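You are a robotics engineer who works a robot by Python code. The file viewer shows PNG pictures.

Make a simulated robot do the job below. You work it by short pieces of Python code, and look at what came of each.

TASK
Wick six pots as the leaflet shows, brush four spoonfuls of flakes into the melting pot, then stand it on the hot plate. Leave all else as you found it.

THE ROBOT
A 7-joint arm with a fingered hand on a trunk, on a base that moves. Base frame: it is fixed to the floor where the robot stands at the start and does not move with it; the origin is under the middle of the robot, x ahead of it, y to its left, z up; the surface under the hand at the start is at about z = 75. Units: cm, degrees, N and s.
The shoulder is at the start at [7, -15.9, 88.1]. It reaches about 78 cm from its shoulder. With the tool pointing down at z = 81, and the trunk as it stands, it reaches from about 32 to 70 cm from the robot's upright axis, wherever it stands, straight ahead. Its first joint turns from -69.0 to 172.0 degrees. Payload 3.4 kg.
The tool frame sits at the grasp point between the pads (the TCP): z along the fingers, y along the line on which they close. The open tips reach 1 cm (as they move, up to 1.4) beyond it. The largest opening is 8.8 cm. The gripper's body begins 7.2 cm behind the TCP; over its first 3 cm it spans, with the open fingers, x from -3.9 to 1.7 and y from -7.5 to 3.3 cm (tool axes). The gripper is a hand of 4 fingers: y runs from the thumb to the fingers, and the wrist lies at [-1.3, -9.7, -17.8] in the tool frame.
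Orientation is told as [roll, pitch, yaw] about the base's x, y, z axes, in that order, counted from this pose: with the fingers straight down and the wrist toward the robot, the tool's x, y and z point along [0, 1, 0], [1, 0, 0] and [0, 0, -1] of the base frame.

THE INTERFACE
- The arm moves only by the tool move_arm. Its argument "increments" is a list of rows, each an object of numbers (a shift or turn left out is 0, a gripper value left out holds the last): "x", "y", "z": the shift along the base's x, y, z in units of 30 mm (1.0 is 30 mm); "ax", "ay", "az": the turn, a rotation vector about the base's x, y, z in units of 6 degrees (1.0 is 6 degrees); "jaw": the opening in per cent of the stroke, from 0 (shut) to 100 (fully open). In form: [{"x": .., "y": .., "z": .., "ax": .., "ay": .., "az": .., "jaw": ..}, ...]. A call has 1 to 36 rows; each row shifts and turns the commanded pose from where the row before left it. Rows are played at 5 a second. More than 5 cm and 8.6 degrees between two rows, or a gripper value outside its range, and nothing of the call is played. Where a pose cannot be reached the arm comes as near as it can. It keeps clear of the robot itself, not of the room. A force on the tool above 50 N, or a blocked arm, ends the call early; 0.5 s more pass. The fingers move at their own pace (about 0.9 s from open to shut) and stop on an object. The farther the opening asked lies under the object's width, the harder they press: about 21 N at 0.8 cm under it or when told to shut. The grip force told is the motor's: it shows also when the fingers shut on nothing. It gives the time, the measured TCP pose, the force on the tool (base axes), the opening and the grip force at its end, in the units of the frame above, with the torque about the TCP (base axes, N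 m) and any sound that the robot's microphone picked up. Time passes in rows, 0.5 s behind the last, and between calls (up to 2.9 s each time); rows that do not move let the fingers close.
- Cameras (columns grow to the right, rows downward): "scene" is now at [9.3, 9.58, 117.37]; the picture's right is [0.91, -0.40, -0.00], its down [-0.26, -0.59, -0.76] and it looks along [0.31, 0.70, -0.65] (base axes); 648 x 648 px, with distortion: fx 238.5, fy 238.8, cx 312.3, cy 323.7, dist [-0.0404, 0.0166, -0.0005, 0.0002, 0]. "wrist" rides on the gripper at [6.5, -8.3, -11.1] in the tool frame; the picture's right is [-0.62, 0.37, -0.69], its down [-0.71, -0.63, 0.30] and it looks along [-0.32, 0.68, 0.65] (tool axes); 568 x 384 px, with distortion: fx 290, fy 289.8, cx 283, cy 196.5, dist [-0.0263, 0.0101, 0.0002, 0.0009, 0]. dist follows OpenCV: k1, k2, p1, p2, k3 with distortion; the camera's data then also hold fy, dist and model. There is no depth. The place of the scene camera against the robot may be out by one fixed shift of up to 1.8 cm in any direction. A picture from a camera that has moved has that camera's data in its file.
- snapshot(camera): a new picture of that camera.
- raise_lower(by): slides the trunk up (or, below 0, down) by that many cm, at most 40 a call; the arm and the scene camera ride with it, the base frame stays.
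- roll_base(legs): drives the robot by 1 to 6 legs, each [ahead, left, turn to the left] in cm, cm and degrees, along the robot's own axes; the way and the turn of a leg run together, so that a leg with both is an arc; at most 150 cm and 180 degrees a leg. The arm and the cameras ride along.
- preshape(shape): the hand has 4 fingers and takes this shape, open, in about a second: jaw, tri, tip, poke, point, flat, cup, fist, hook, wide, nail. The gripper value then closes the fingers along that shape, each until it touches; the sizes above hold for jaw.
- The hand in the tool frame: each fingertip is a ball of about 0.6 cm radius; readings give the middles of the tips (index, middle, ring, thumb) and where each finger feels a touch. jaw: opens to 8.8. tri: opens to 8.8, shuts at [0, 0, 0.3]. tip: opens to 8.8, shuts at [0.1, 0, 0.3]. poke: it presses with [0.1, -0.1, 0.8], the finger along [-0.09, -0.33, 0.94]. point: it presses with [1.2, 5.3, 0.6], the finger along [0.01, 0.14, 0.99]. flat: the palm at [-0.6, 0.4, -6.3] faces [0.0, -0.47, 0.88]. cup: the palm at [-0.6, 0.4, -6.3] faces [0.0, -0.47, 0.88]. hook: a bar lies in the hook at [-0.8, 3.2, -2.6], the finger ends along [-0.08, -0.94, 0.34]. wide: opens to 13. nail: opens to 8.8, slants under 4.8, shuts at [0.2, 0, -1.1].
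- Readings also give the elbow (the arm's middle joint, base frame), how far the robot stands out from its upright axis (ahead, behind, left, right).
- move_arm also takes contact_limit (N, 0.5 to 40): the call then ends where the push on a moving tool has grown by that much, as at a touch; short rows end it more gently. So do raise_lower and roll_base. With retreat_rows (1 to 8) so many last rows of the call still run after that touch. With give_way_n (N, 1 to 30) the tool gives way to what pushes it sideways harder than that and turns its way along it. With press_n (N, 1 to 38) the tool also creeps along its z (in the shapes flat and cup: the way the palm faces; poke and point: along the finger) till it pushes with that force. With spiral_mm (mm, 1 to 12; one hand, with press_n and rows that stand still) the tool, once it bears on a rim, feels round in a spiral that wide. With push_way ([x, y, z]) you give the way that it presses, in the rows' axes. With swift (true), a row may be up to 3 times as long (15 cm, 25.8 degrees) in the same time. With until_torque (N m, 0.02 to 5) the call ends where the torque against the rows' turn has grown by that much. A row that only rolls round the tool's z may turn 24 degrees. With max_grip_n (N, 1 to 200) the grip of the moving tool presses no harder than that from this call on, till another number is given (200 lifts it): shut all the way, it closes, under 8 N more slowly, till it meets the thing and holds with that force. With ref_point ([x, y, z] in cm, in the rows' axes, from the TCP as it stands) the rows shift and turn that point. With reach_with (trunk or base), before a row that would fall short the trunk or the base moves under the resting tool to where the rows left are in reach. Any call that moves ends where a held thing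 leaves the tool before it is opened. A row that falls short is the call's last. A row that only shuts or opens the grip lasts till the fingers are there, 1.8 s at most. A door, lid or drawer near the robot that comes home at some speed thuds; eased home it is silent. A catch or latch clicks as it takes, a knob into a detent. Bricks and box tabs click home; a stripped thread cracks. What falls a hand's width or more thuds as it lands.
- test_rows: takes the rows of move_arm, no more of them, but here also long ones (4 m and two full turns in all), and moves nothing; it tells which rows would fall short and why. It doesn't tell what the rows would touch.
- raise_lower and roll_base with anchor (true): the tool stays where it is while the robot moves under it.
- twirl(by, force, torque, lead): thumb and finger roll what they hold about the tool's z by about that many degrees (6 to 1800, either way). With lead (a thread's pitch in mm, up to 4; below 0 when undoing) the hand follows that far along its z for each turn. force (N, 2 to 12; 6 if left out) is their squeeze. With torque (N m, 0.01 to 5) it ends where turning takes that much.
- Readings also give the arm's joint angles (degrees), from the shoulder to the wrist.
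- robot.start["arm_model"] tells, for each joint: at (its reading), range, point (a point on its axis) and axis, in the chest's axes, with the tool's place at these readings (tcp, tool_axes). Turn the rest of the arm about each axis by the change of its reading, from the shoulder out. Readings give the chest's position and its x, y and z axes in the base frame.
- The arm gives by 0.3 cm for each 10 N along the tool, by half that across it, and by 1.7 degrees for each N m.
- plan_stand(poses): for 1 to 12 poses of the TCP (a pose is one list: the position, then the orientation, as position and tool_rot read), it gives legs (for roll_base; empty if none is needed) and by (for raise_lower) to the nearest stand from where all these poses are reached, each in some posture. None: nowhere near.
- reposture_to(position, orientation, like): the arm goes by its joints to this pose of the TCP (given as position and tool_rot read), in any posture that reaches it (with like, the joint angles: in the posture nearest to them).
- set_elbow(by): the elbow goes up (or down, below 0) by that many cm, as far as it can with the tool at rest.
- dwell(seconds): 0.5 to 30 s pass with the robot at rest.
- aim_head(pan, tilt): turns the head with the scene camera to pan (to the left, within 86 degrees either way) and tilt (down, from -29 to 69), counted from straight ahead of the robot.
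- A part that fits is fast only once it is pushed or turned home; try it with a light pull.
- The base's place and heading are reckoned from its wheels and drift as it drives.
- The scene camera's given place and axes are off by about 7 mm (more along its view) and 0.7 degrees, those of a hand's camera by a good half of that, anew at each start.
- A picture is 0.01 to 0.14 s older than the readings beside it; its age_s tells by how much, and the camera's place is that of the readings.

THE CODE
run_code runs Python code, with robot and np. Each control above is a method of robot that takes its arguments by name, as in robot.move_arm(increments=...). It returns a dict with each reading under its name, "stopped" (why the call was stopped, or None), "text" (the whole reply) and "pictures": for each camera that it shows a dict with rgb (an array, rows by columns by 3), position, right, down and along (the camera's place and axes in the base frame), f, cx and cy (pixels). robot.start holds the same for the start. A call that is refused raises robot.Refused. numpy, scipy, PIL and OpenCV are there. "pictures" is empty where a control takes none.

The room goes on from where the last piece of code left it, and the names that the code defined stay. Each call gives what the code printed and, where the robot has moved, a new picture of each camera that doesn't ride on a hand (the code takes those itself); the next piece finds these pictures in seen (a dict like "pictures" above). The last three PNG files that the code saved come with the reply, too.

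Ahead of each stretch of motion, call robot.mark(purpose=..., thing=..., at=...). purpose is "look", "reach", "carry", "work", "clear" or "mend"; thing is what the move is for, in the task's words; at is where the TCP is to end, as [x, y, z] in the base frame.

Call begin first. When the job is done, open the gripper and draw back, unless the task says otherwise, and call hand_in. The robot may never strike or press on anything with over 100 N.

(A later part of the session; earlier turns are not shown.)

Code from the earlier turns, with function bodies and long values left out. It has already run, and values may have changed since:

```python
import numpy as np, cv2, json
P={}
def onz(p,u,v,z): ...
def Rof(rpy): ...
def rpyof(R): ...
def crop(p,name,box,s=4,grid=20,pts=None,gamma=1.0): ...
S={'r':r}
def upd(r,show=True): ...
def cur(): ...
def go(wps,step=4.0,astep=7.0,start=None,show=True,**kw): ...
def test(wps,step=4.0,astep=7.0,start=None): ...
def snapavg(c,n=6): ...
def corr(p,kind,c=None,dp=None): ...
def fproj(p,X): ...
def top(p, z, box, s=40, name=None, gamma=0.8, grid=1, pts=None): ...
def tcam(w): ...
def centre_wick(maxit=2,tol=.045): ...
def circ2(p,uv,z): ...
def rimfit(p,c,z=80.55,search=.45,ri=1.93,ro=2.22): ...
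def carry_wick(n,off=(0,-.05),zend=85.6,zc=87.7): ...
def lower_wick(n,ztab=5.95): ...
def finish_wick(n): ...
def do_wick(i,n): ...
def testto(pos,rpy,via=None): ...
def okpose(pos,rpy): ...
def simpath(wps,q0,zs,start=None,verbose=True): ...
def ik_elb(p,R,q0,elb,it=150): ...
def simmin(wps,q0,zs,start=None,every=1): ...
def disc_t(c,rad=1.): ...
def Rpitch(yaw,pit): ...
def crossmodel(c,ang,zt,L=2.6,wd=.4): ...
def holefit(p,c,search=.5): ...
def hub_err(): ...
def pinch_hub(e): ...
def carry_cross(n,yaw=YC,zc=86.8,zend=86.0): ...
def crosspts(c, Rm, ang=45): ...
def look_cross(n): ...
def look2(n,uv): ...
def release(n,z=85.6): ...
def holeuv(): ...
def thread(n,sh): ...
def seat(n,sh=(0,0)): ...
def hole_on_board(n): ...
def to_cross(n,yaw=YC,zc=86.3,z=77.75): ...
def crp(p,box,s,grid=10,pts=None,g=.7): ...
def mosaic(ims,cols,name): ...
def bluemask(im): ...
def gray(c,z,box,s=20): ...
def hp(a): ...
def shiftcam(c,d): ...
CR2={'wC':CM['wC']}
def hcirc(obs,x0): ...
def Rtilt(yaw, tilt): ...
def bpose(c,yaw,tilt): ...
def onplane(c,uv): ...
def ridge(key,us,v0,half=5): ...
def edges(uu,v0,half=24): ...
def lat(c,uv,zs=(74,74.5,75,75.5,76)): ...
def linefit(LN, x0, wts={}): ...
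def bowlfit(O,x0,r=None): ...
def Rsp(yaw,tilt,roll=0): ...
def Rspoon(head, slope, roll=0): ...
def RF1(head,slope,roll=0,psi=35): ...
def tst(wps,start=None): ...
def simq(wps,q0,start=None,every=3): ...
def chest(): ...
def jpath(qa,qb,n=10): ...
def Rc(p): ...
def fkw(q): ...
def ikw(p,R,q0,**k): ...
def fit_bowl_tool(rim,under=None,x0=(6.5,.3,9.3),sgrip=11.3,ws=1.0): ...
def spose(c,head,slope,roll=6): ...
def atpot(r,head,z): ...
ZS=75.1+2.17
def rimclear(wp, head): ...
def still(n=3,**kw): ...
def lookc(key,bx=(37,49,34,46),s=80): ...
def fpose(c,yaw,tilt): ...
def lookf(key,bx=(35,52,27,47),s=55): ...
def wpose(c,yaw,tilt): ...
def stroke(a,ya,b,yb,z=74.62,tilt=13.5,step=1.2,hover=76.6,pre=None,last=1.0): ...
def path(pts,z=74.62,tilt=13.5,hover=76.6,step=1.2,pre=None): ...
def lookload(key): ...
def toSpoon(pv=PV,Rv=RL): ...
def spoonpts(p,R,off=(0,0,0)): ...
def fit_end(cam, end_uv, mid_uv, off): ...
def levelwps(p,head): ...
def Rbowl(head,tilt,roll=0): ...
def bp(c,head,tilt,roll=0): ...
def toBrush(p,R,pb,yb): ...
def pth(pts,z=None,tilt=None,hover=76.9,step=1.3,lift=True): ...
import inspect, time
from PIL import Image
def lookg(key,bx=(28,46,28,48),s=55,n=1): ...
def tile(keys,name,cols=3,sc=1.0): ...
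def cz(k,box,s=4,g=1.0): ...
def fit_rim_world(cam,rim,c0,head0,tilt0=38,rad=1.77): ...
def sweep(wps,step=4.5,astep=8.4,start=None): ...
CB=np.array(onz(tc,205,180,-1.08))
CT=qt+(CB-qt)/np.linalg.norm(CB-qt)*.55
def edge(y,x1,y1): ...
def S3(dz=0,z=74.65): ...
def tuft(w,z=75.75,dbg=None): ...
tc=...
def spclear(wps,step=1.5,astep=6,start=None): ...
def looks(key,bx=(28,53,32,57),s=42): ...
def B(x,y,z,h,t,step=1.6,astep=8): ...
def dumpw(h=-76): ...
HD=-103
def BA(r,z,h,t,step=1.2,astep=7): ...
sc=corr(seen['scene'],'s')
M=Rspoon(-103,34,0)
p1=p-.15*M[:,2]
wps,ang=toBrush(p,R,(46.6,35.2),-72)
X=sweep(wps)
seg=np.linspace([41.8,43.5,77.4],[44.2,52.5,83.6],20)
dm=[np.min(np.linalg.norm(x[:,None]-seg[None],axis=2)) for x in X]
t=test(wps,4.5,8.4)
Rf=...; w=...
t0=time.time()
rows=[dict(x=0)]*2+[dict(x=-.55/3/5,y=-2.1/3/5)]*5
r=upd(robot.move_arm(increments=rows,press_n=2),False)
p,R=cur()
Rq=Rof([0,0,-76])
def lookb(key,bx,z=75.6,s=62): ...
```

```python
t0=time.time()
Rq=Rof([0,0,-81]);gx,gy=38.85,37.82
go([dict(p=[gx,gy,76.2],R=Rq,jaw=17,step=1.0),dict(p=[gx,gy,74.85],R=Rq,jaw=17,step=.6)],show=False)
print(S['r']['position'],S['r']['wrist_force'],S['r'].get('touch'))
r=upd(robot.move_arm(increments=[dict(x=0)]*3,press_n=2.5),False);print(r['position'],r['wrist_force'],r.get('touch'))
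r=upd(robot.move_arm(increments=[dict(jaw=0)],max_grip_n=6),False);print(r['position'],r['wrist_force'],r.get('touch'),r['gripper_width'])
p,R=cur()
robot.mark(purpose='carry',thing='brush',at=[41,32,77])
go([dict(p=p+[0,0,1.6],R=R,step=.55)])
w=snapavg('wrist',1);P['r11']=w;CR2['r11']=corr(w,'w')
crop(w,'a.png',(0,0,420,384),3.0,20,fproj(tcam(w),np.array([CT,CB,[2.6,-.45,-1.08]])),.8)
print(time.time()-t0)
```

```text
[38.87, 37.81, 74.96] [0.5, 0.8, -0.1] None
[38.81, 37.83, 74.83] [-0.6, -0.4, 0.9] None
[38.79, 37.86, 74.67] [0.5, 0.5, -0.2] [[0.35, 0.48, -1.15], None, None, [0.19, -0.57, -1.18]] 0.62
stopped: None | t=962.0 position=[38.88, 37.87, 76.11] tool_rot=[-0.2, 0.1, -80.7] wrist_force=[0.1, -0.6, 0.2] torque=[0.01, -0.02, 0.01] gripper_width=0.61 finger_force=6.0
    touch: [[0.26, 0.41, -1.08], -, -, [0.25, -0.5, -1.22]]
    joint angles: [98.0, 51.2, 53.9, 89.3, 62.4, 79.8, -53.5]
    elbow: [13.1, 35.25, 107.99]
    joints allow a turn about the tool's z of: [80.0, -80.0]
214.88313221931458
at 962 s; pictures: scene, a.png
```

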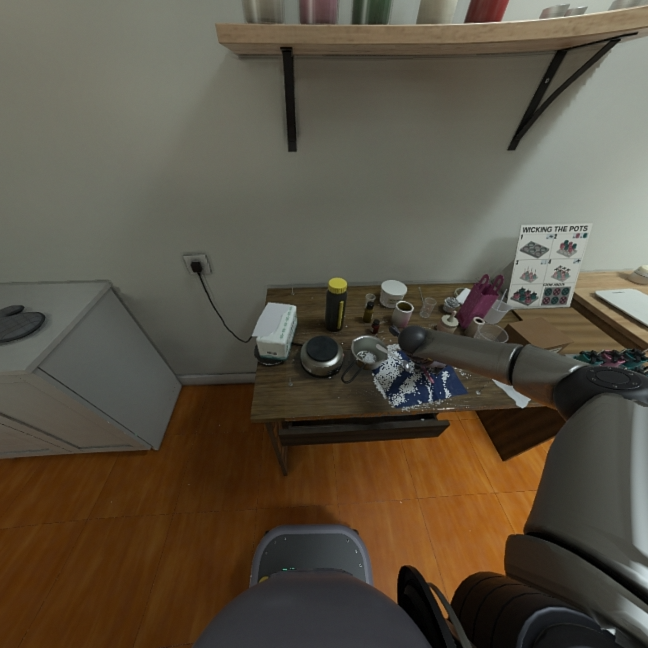

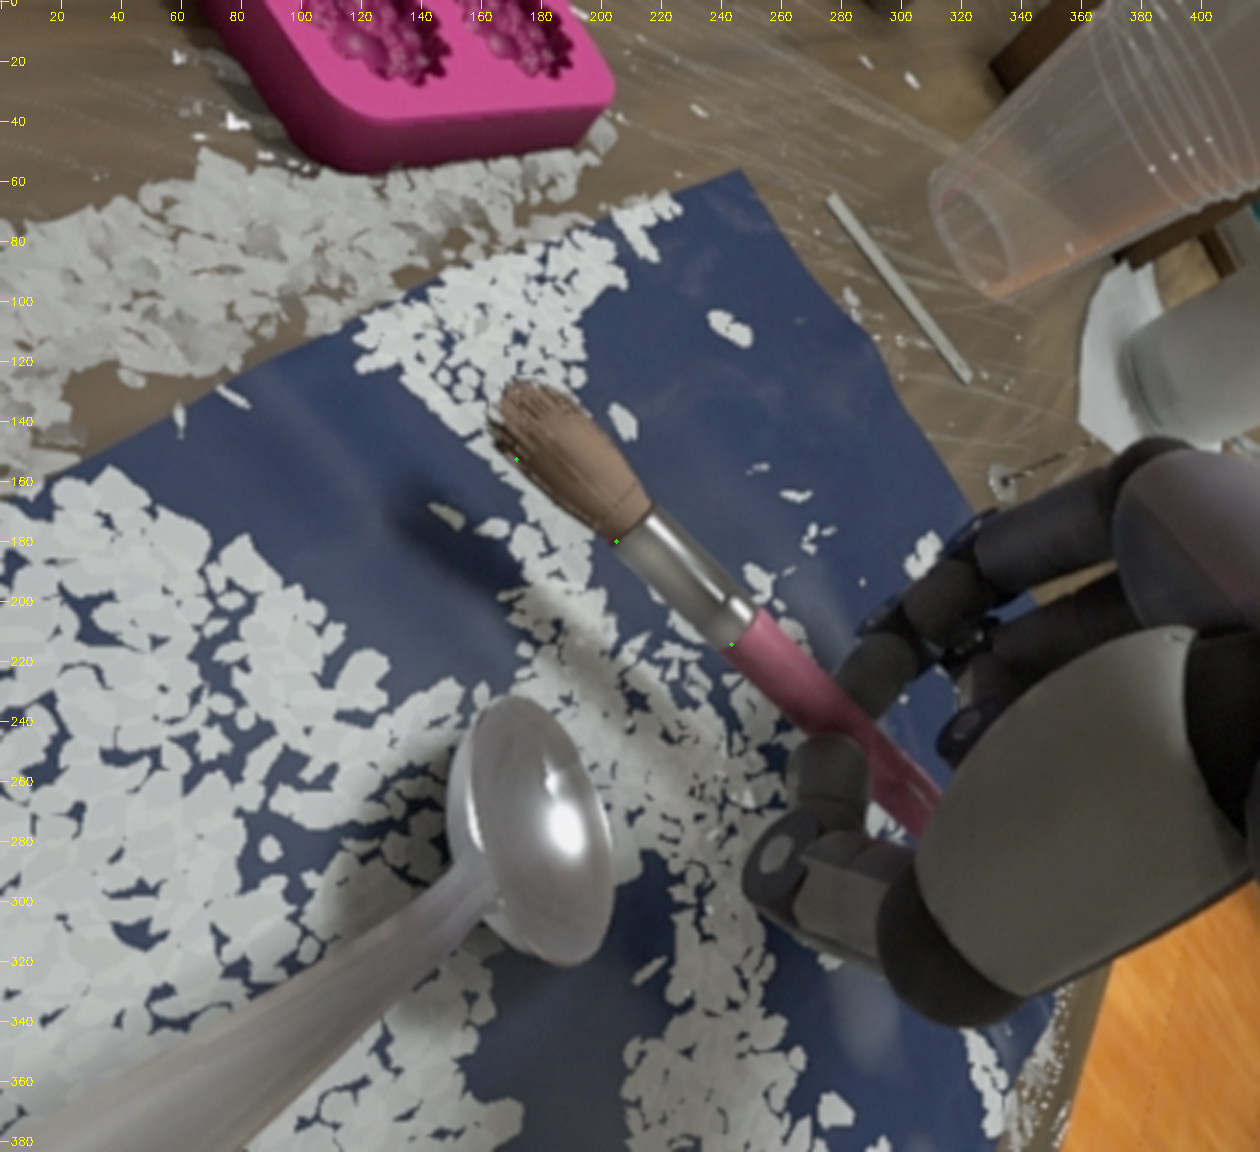

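```python
t0=time.time()
tc=tcam(P['r11'])
for uv in [(168,135),(209,175),(247,210)]: print(uv,onz(tc,uv[0],uv[1],-1.15))
CB=np.array(onz(tc,209,175,-1.15));qt=np.array(onz(tc,168,135,-1.15));CT=qt+(CB-qt)/np.linalg.norm(CB-qt)*.55
CW=CB+(CT-CB)*.46;CW[1]=-.15;print(CW)
TL=13.5;ZW=75.1
def W(x,y,yaw,z=None,tl=None,step=1.3,astep=7): return dict(**wpose([x,y,ZW if z is None else z],yaw,TL if tl is None else tl),step=step,astep=astep)
robot.mark(purpose='work',thing='brush flakes together and into the spoon',at=[37,38.5,75.5])
wps=[W(47.5,33,-68,77.3,9,2.5),W(48.8,30.9,-64,76.6,11,2),W(48.8,30.9,-64,74.95,step=.85),W(48.85,36.8,-60,74.95),W(47.7,38.9,-38,75.0,step=1.0),W(45.2,39.4,-32),W(43.2,39.7,-50,step=1.0),W(42.4,40.4,-70,step=.6)]
t=test(wps)
if 'every row' in t['text']:
    go(wps);lookg('r12',(35,53,29,47),55);print(tuft(P['r12']))
print(time.time()-t0)
```

```text
(168, 135) [ 7.14 -0.5  -1.15]
(209, 175) [ 4.9  -0.38 -1.15]
(247, 210) [ 2.59 -0.18 -1.15]
[ 5.68 -0.15 -1.15]
29 every row is in reach
fingertips at the last pose, as now bent (base frame): [[37.7, 37.8, 76.4], [37.3, 38.6, 80.4], [36.1, 38.3, 81.3], [37.1, 39.3, 76.6]]
stopped: None | t=968.8 position=[36.96, 38.26, 75.35] tool_rot=[-13.4, 0.2, -70.3] wrist_force=[-0.1, -0.1, 0.1] torque=[0.0, 0.01, 0.0] gripper_width=0.63 finger_force=5.8
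    touch: [[0.28, 0.38, -1.04], -, -, [0.23, -0.51, -1.15]]
    joint angles: [96.7, 48.5, 53.1, 87.8, 64.1, 83.0, -68.0]
    elbow: [14.4, 36.35, 108.14]
    joints allow a turn about the tool's z of: [70.0, -80.0]
CW [42.45 40.24 75.22] [[0.28, 0.38, -1.04], None, None, [0.23, -0.51, -1.15]]
(array([43.01, 40.16, 75.75]), array([ 6.05,  0.11, -1.78]), array([204.13, 141.79]), np.int32(1124))
187.39813709259033
at 969 s; pictures: scene, a.png, b.png
```

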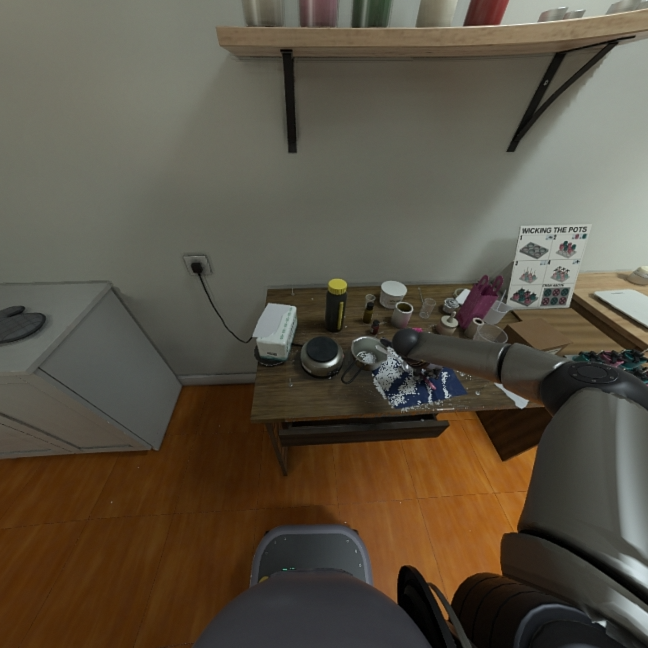

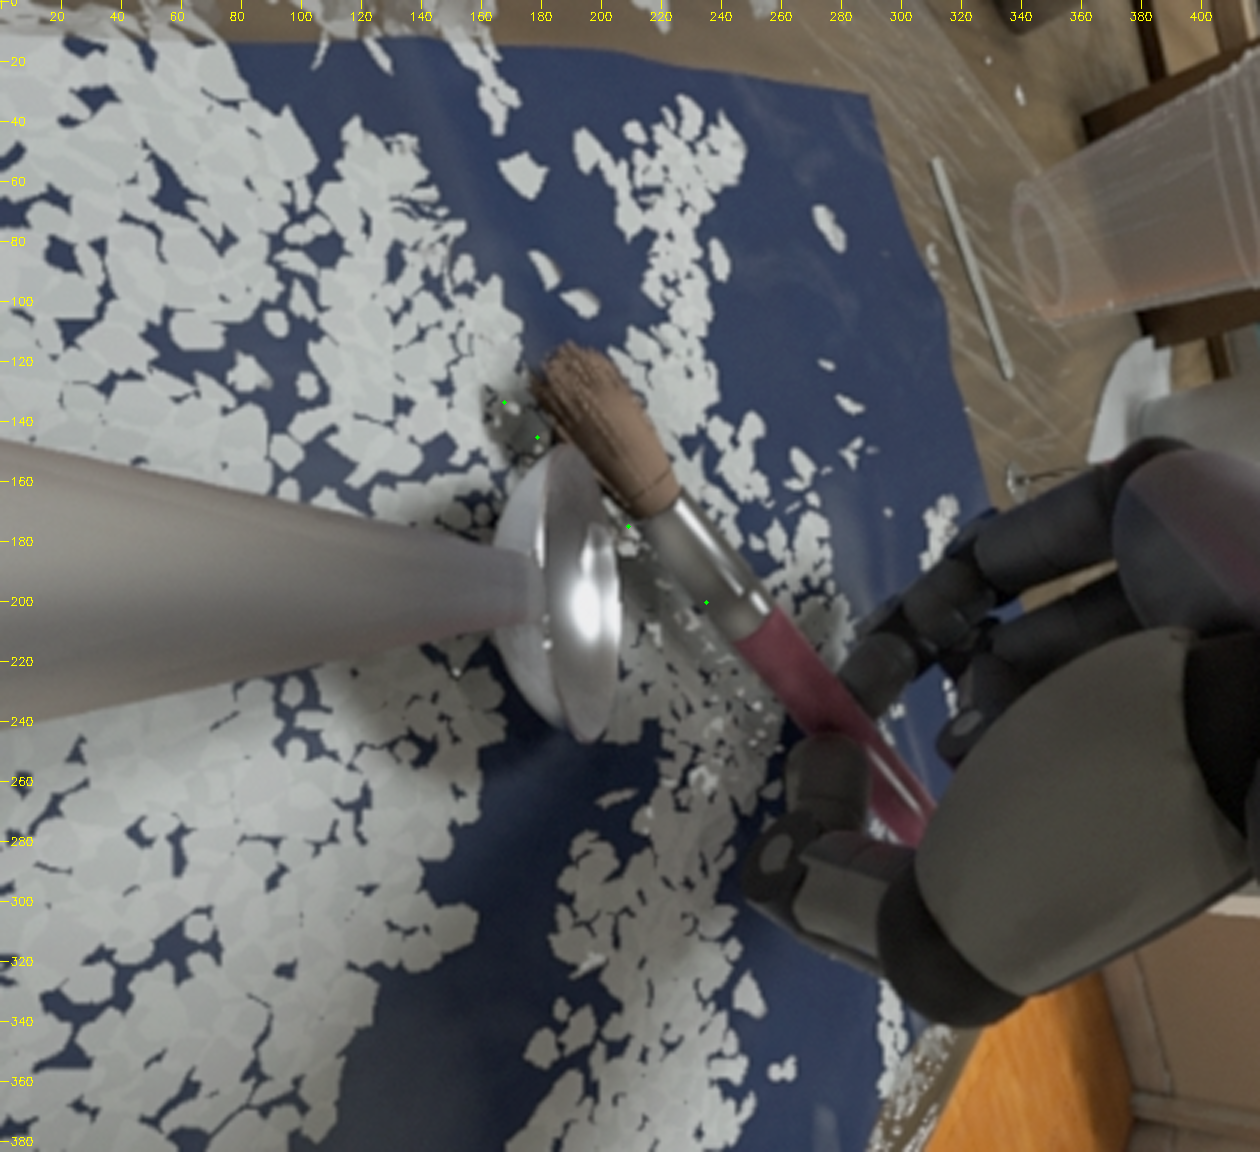

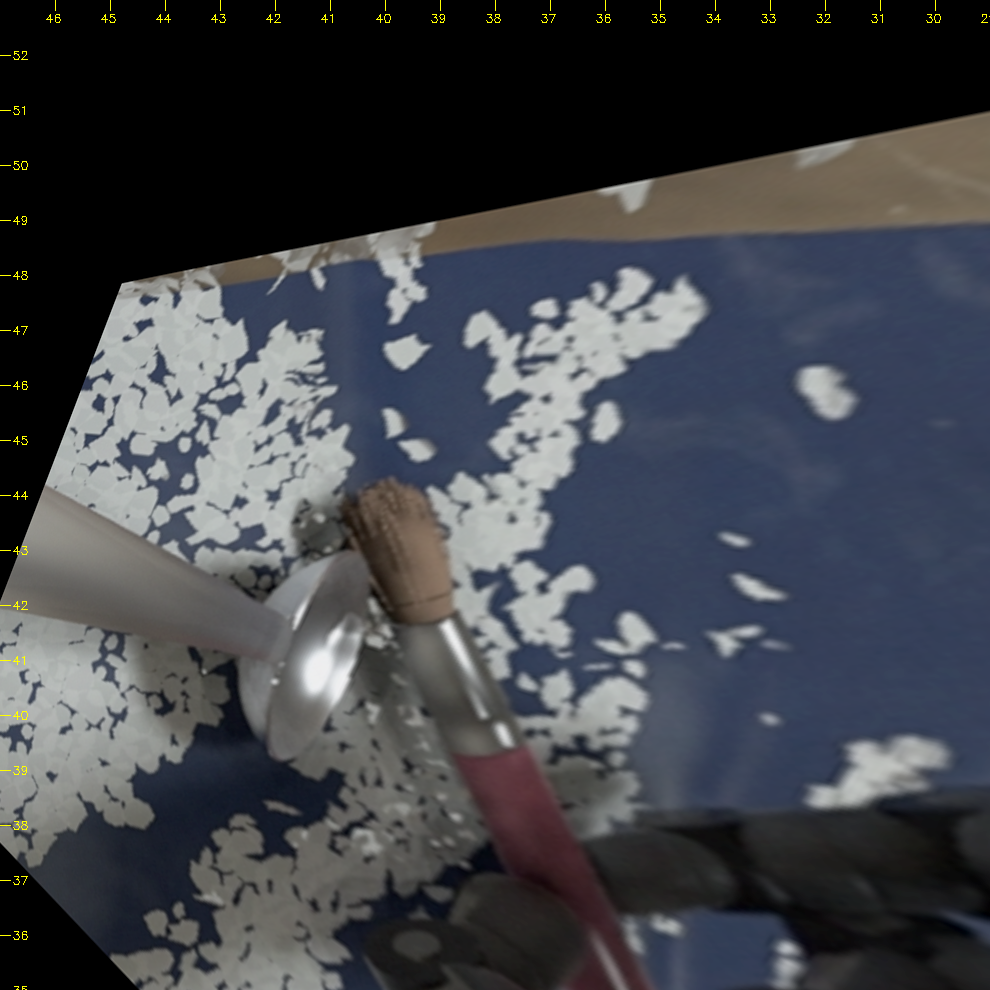

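```python
t0=time.time()
ZW=74.95
CW=np.array([6.1,.05,-1.15]);ZW=74.85
def up(dz=76.9):
    p,R=cur();c=p+R@CW;q=c+R[:,1]*.5;return W(q[0],q[1],S['r']['tool_rot'][2],dz-.5,TL-3,.9)
wps=[up(),W(46.5,35.5,-48,77.0,9,2.6,8),W(48.6,33.9,-42,76.4,11,2),W(48.6,33.9,-42,step=.85),W(44.2,37.6,-44),W(42.3,38.7,-64,step=1.0),W(41.55,39.95,-86,step=.6)]
t=test(wps)
if 'every row' in t['text']:
    go(wps,show=False);w=snapavg('wrist',1);P['r13']=w;print(tuft(w),S['r'].get('touch'));crop(w,'c.png',(60,60,360,320),4,20,None,1.0)
    wps=[up(),W(40.2,36,-100,77.0,9,2.4,8),W(39.7,34.3,-104,76.4,11,2)]
    go(wps,show=False);w=snapavg('wrist',1);P['r14']=w;crop(w,'d.png',(0,100,300,384),4,20,None,1.0)
    wps=[W(39.7,34.3,-104,step=.85),W(40.6,38.4,-106),W(41.3,39.95,-106,step=.6)]
    go(wps);lookg('r15',(33,51,31,49),55);print(tuft(P['r15']))
    Image.open('d.png').save('c.png')
print(time.time()-t0)
```

```text
27 every row is in reach
fingertips at the last pose, as now bent (base frame): [[36.0, 38.8, 76.3], [35.8, 39.8, 80.2], [34.6, 39.9, 81.1], [35.8, 40.6, 76.4]]
(array([41.77, 39.92, 75.75]), array([ 6.02,  0.09, -1.99]), array([206.9 , 140.35]), np.int32(1143)) [[0.25, 0.4, -1.04], None, None, [0.24, -0.61, -1.25]]
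stopped: None | t=983.9 position=[35.4, 41.64, 74.93] tool_rot=[-13.7, 0.0, -105.8] wrist_force=[0.5, 0.4, 0.3] torque=[0.0, -0.01, -0.02] gripper_width=0.63 finger_force=5.4
    touch: [[0.34, 0.49, -1.13], -, -, [0.2, -0.55, -1.23]]
    joint angles: [91.4, 39.7, 58.5, 73.8, 83.9, 96.7, -45.3]
    elbow: [17.14, 39.52, 106.59]
    joints allow a turn about the tool's z of: [50.0, -120.0]
CW [41.47 39.86 74.77] [[0.34, 0.49, -1.13], None, None, [0.2, -0.55, -1.23]]
(array([41.5 , 39.6 , 75.75]), array([ 5.97,  0.29, -2.13]), array([212.38, 137.51]), np.int32(1126))
459.5402114391327
at 984 s; pictures: scene, a.png, b.png, c.png
```

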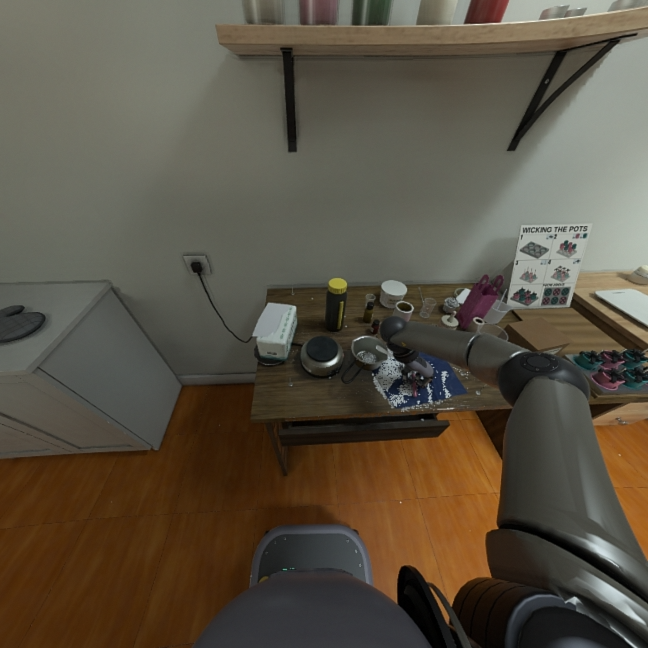

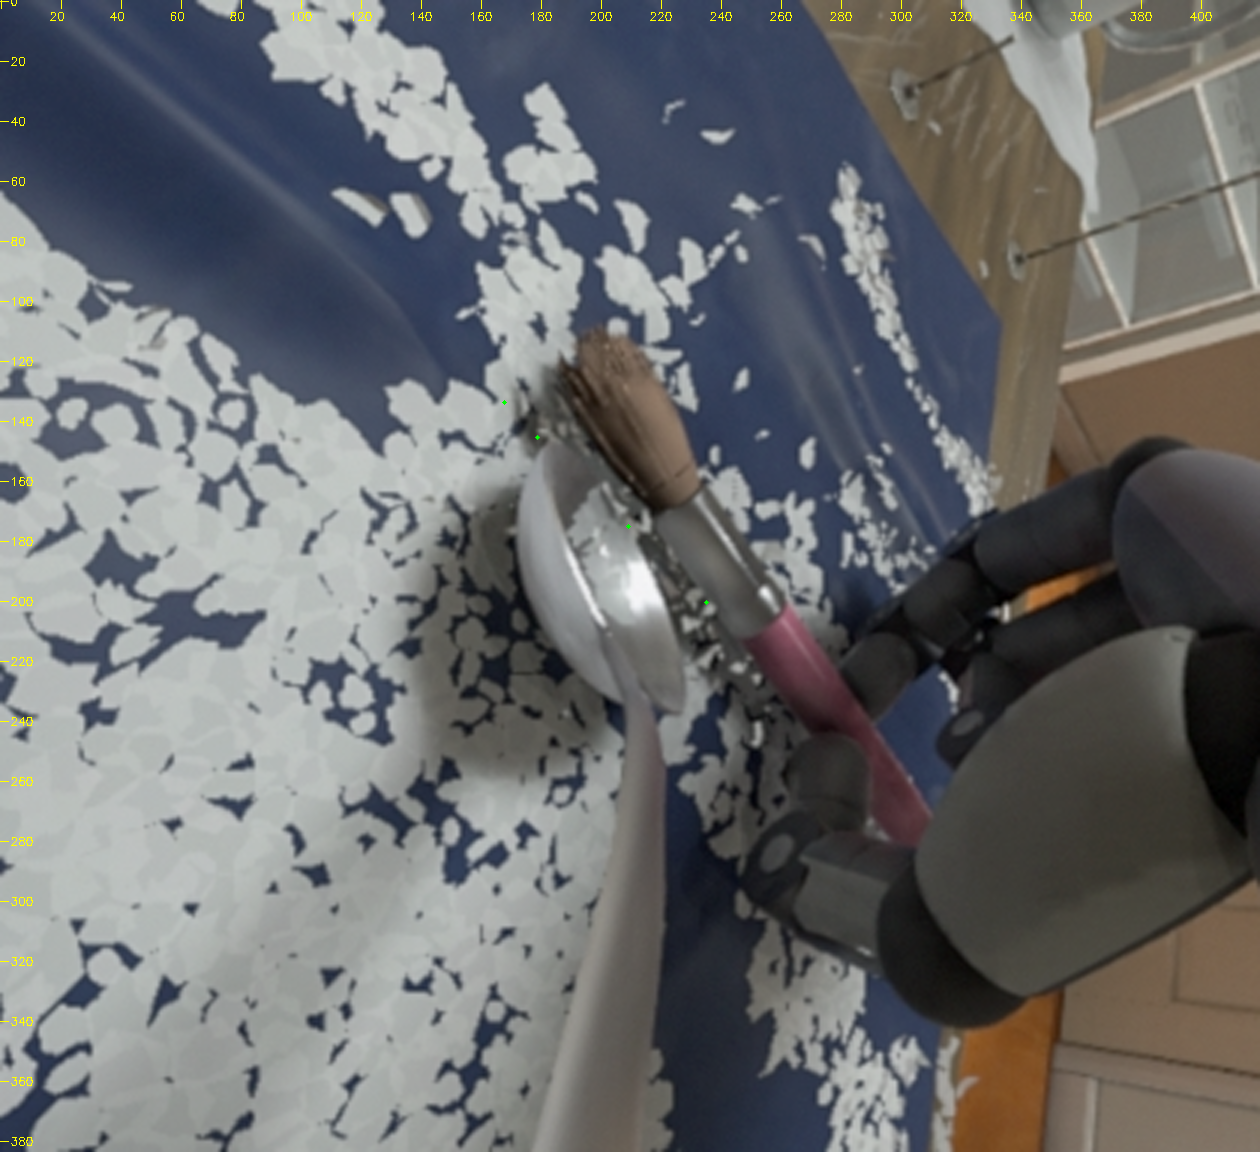

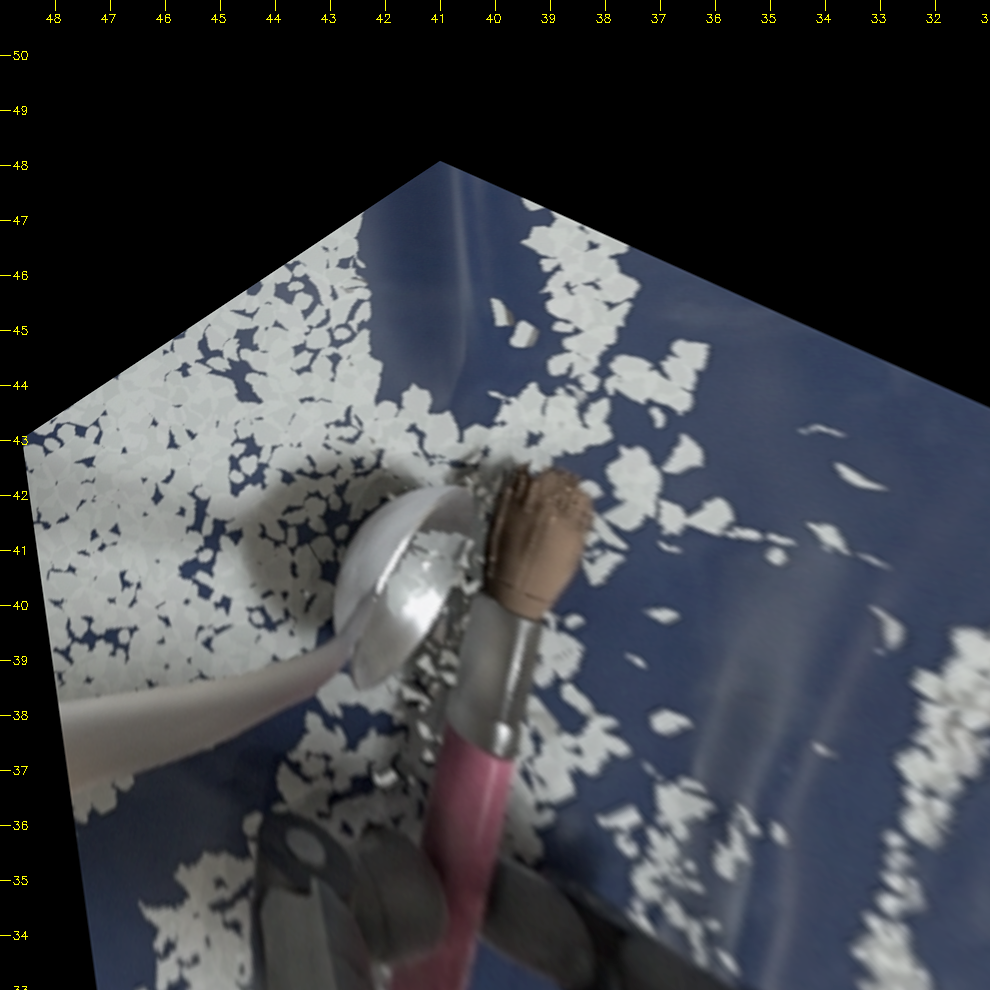

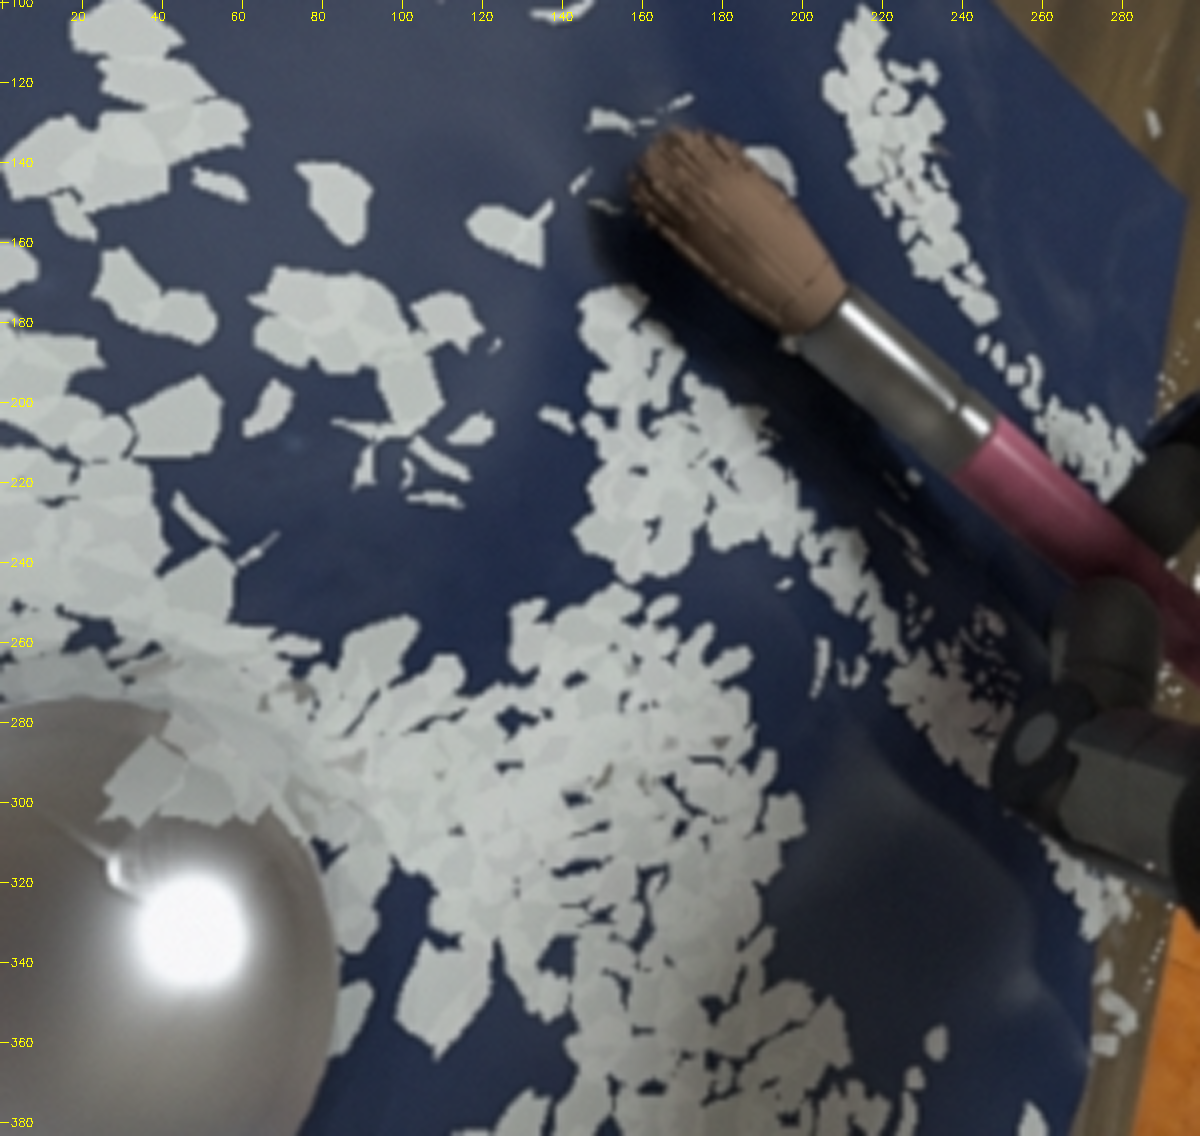

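```python
t0=time.time()
robot.mark(purpose='work',thing='brush flakes together for the spoon',at=[33.5,51,75.3])
wps=[up(),W(37.5,38.8,-122,77.8,9,2.2,8),W(31,44,-155,77.6,9,2.6,8),W(29.1,47.5,-168,76.5,11,2.2,8)]
t=test(wps)
go(wps,show=False);lookg('r16',(26,44,36,54),55)
print(time.time()-t0)
```

```text
12 every row is in reach
fingertips at the last pose, as now bent (base frame): [[27.0, 52.9, 77.6], [28.0, 53.4, 81.6], [27.9, 54.7, 82.4], [28.8, 53.4, 77.8]]
CW [29.08 47.41 76.55] [[0.34, 0.39, -1.13], None, None, [0.2, -0.47, -1.21]]
63.005085706710815
at 988 s; pictures: scene, a.png, b.png
```

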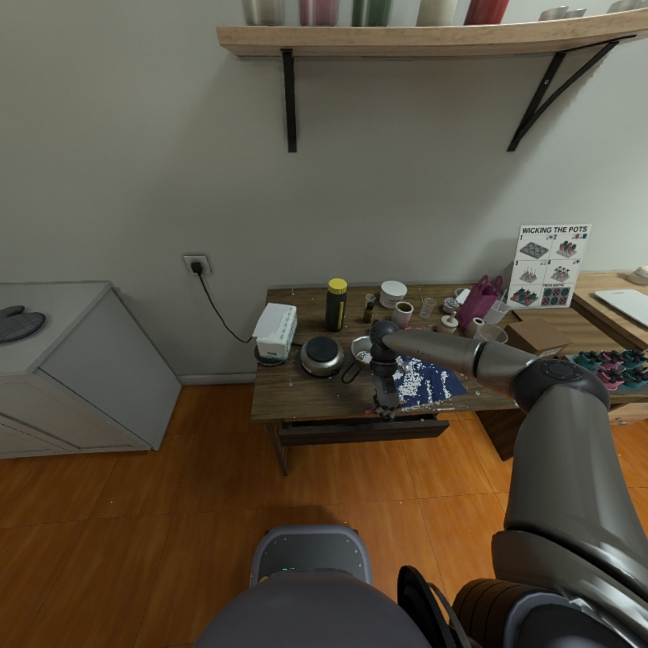

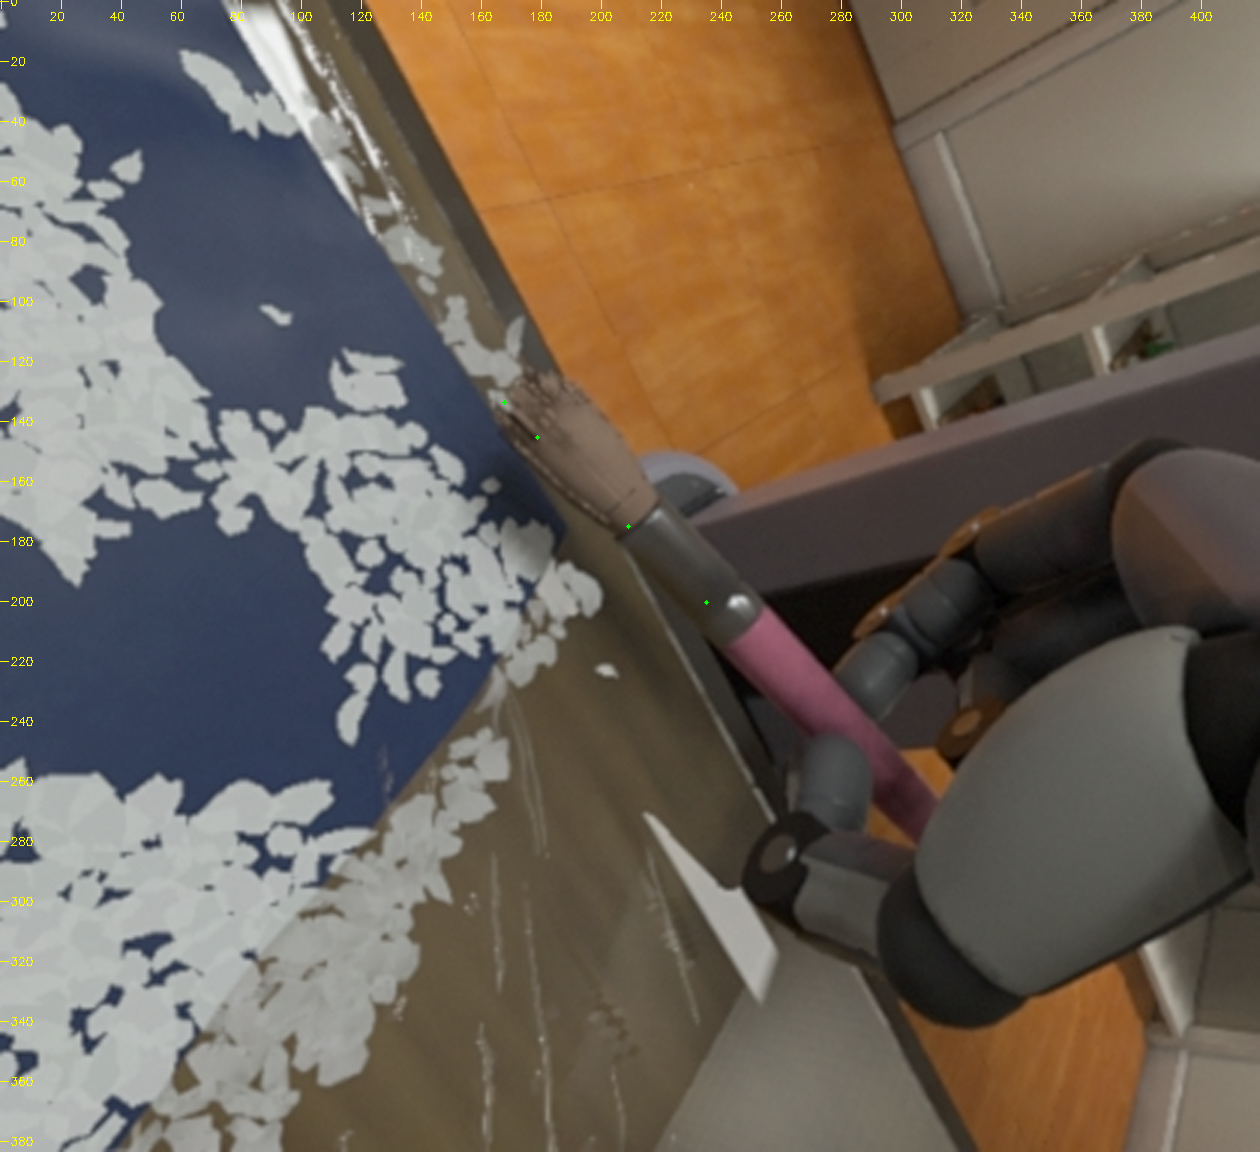

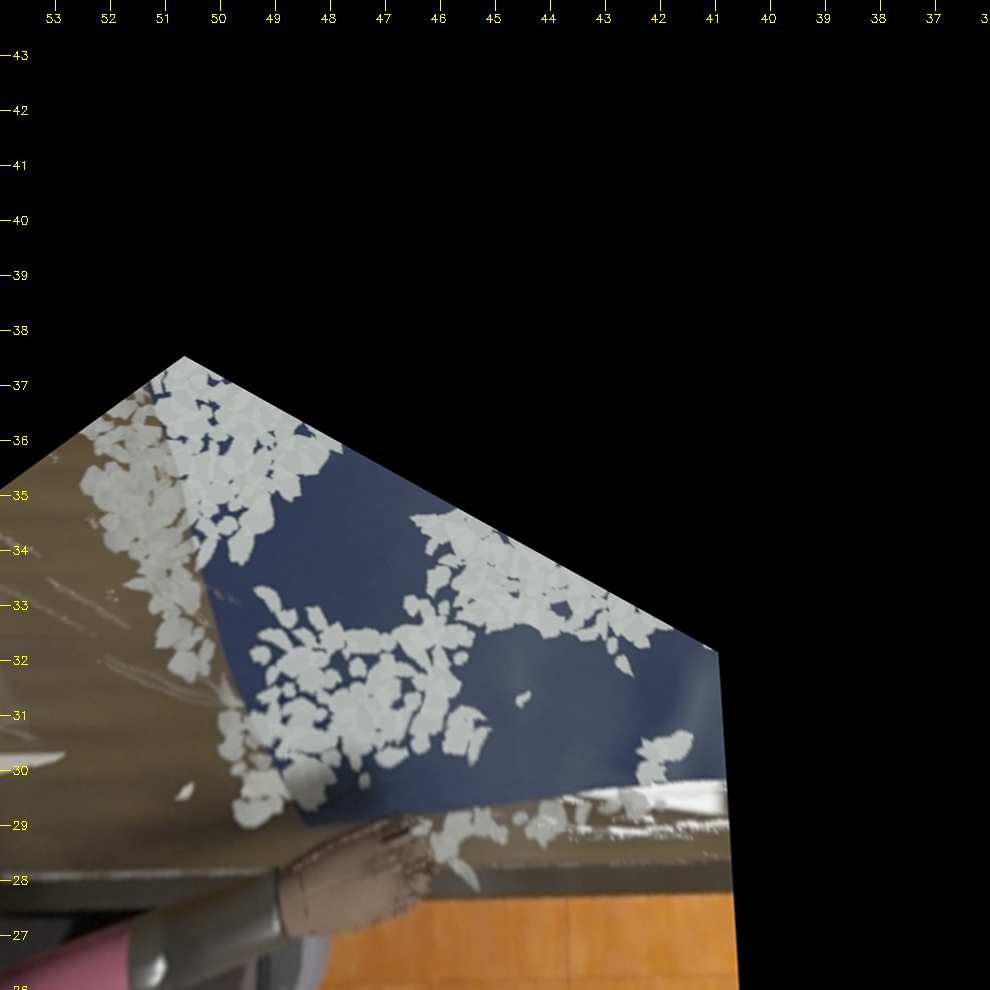

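```python
t0=time.time()
def edge(y,x1,y1,yaw=-168,yaw1=-165):
    return [W(26.9,y,yaw,76.3,9,2.2),W(26.9,y,yaw,75.55,8,.8),W(27.6,y,yaw,75.3,10,.7),W(28.4,y,yaw,74.75,13.5,.9),W(x1,y1,yaw1,step=1.5)]
def back(x,y,yaw=-165): return [W(x-.4,y,yaw,76.6,10,1.0)]
wps=[W(28.0,48.6,-170,76.0,11,1.5),W(28.0,48.6,-170,74.8,step=.7),W(31,48.4,-172,step=1.5),W(34.3,47.9,-172,step=1.5)]+back(34.3,47.9,-170)+[W(29,46,-168,77,9,3)]+edge(45.7,35.3,45.6)
t=test(wps)
if 'every row' in t['text']:
    go(wps,show=False);print(S['r'].get('touch'))
    wps=back(35.3,45.6)+[W(29,43.3,-168,77,9,3.2)]+edge(43.0,32,42.8,-168,-162)+[W(36.6,43.6,-155,step=1.5)]
    t=test(wps)
    if 'every row' in t['text']:
        go(wps);lookg('r17',(27,47,35,55),50)
print(time.time()-t0)
```

```text
24 every row is in reach
fingertips at the last pose, as now bent (base frame): [[33.1, 50.9, 76.1], [34.0, 51.2, 80.1], [33.9, 52.4, 81.0], [34.8, 51.4, 76.3]]
[[0.28, 0.45, -1.12], None, None, [0.16, -0.45, -1.17]]
15 every row is in reach
fingertips at the last pose, as now bent (base frame): [[33.5, 48.4, 76.0], [34.4, 48.9, 79.9], [34.0, 50.1, 80.8], [35.1, 49.2, 76.1]]
stopped: None | t=999.9 position=[34.08, 49.15, 75.1] tool_rot=[-13.4, -0.2, -154.8] wrist_force=[-0.9, -1.1, 0.2] torque=[-0.02, -0.03, -0.02] gripper_width=0.63 finger_force=6.1
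    touch: [[0.31, 0.44, -1.08], -, -, [0.24, -0.52, -1.23]]
    joint angles: [88.2, 33.6, 62.2, 61.7, 113.5, 102.0, -6.5]
    elbow: [18.66, 42.21, 104.89]
    joints allow a turn about the tool's z of: [170.0, -160.0]
CW [36.55 43.32 74.83] [[0.31, 0.44, -1.08], None, None, [0.24, -0.52, -1.23]]
366.5990266799927
at 1000 s; pictures: scene, a.png, b.png
```

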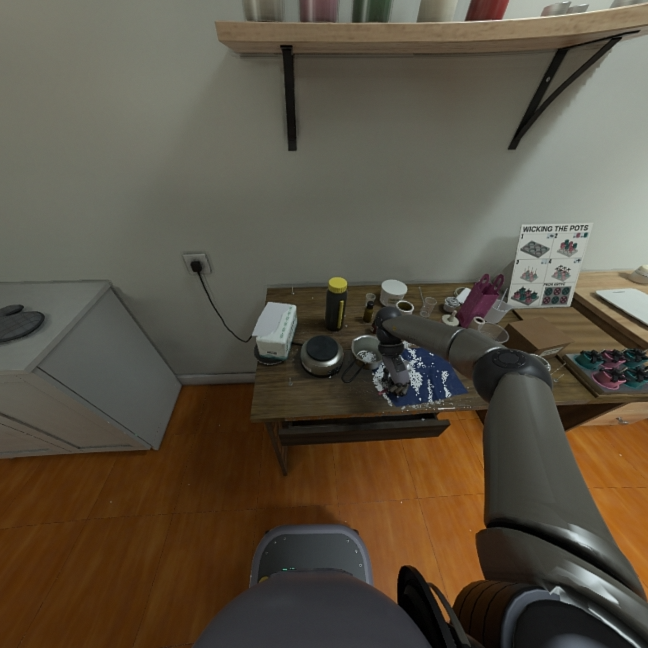

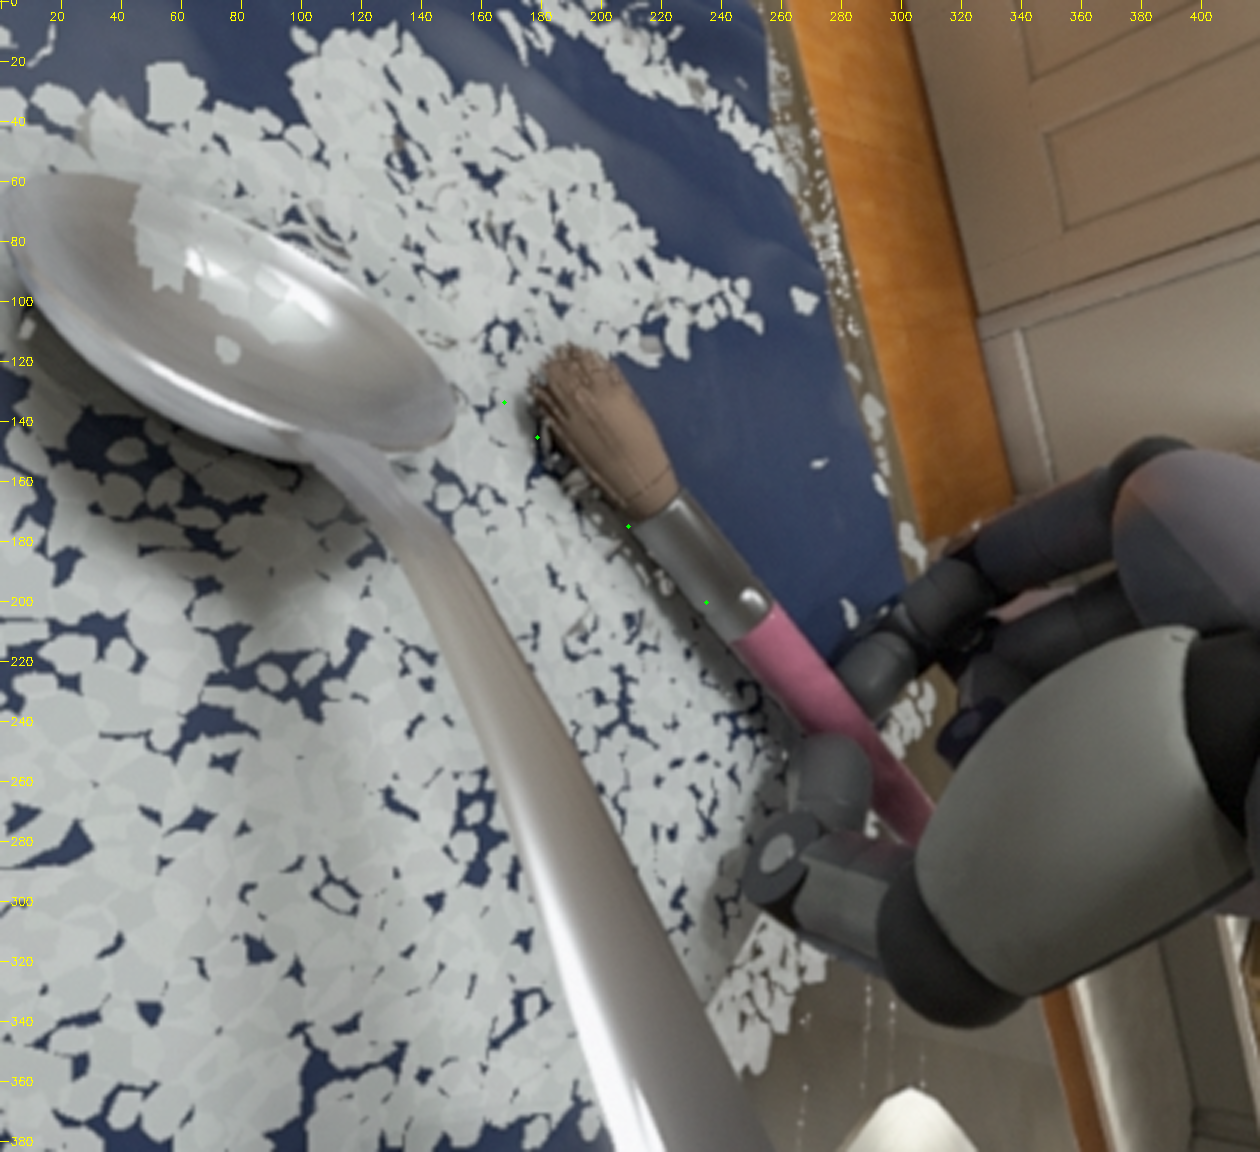

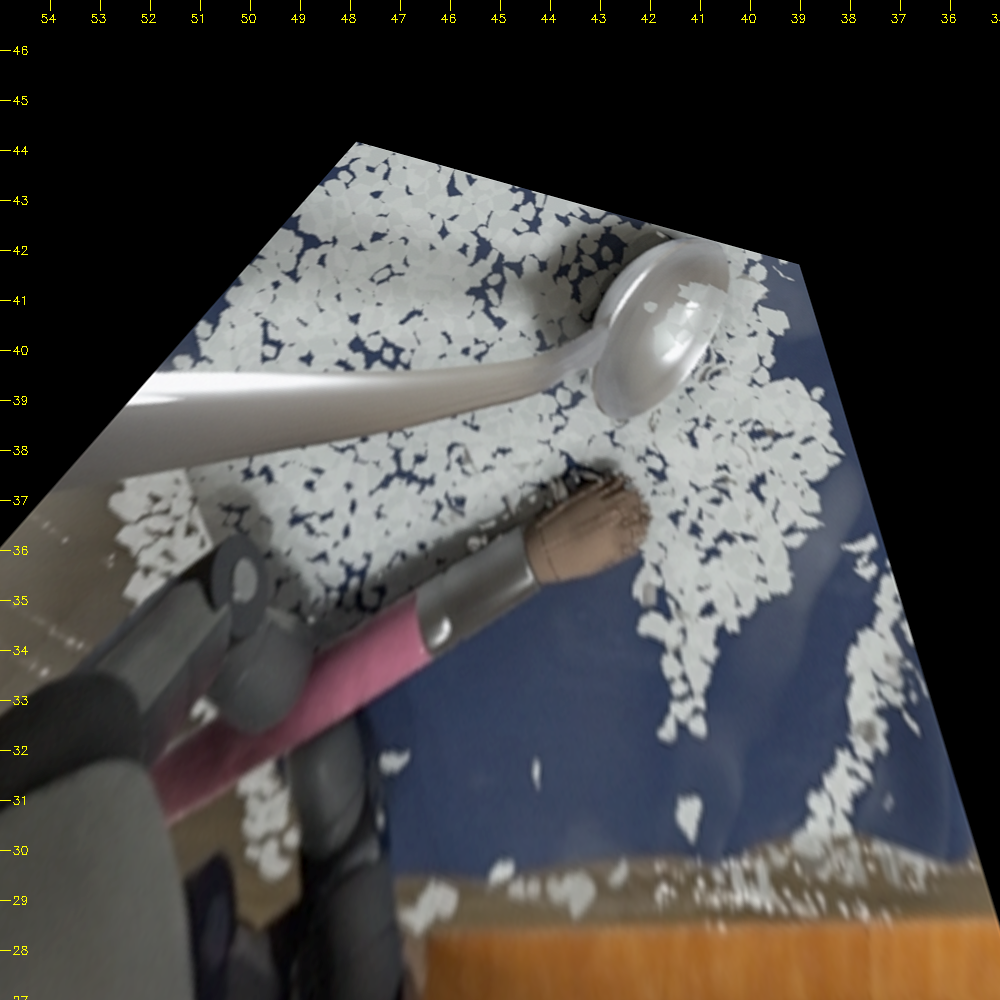

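```python
t0=time.time()
robot.mark(purpose='work',thing='brush flakes into the spoon',at=[35.8,43,75.2])
wps=back(36.6,43.6,-155)+[W(32.3,40.2,-162,77,9,2.6),W(31.2,40.0,-165,76.3,11,2),W(31.2,40.0,-165,step=.8),W(35.5,39.2,-160),W(38.6,38.8,-145),W(40.3,39.3,-122,step=.9),W(40.95,40.05,-110,step=.5)]
t=test(wps)
if 'every row' in t['text']:
    go(wps,show=False);w=snapavg('wrist',1);P['r18']=w;print(tuft(w),S['r'].get('touch'));crop(w,'c.png',(60,60,360,320),4,20,None,1.0)
    robot.mark(purpose='work',thing='brush stray flakes back onto the mat',at=[34,46,75.2])
    wps=[up(),W(36.5,40.5,-92,78.0,9,2.5,8),W(30.5,47.5,-40,77.6,9,2.6,8),W(28.6,49.4,-27,76.3,11,2,8),W(28.6,49.4,-27,74.75,step=.8),W(33,50.8,-27,74.75,step=1.5),W(36.3,51.8,-30,74.75,step=1.5),W(38.0,50.7,-52,74.8,step=1.0)]
    t=test(wps)
    if 'every row' in t['text']:
        go(wps);lookg('r19',(26,46,38,58),50)
print(time.time()-t0)
```

```text
20 every row is in reach
fingertips at the last pose, as now bent (base frame): [[35.3, 41.3, 76.1], [35.6, 42.3, 80.0], [34.5, 42.9, 80.9], [35.9, 43.0, 76.2]]
(array([41.02, 39.68, 75.75]), array([ 6.03,  0.29, -2.12]), array([211.26, 136.36]), np.int32(1187)) [[0.35, 0.4, -1.14], None, None, [0.14, -0.47, -1.22]]
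27 every row is in reach
fingertips at the last pose, as now bent (base frame): [[34.0, 46.7, 76.1], [33.3, 47.4, 80.0], [32.2, 46.8, 80.9], [32.8, 48.0, 76.2]]
stopped: None | t=1011.0 position=[32.93, 47.03, 75.12] tool_rot=[-13.4, 0.3, -52.1] wrist_force=[0.5, 0.5, 0.0] torque=[0.02, 0.01, -0.03] gripper_width=0.62 finger_force=5.7
    touch: [[0.24, 0.41, -1.17], -, -, [0.22, -0.55, -1.05]]
    joint angles: [103.6, 44.7, 45.2, 108.9, 58.7, 82.0, -60.8]
    elbow: [15.04, 37.64, 110.05]
    joints allow a turn about the tool's z of: [260.0, -80.0]
CW [37.89 50.73 74.86] [[0.24, 0.41, -1.17], None, None, [0.22, -0.55, -1.05]]
364.55597472190857
at 1011 s; pictures: scene, c.png, a.png, b.png
```

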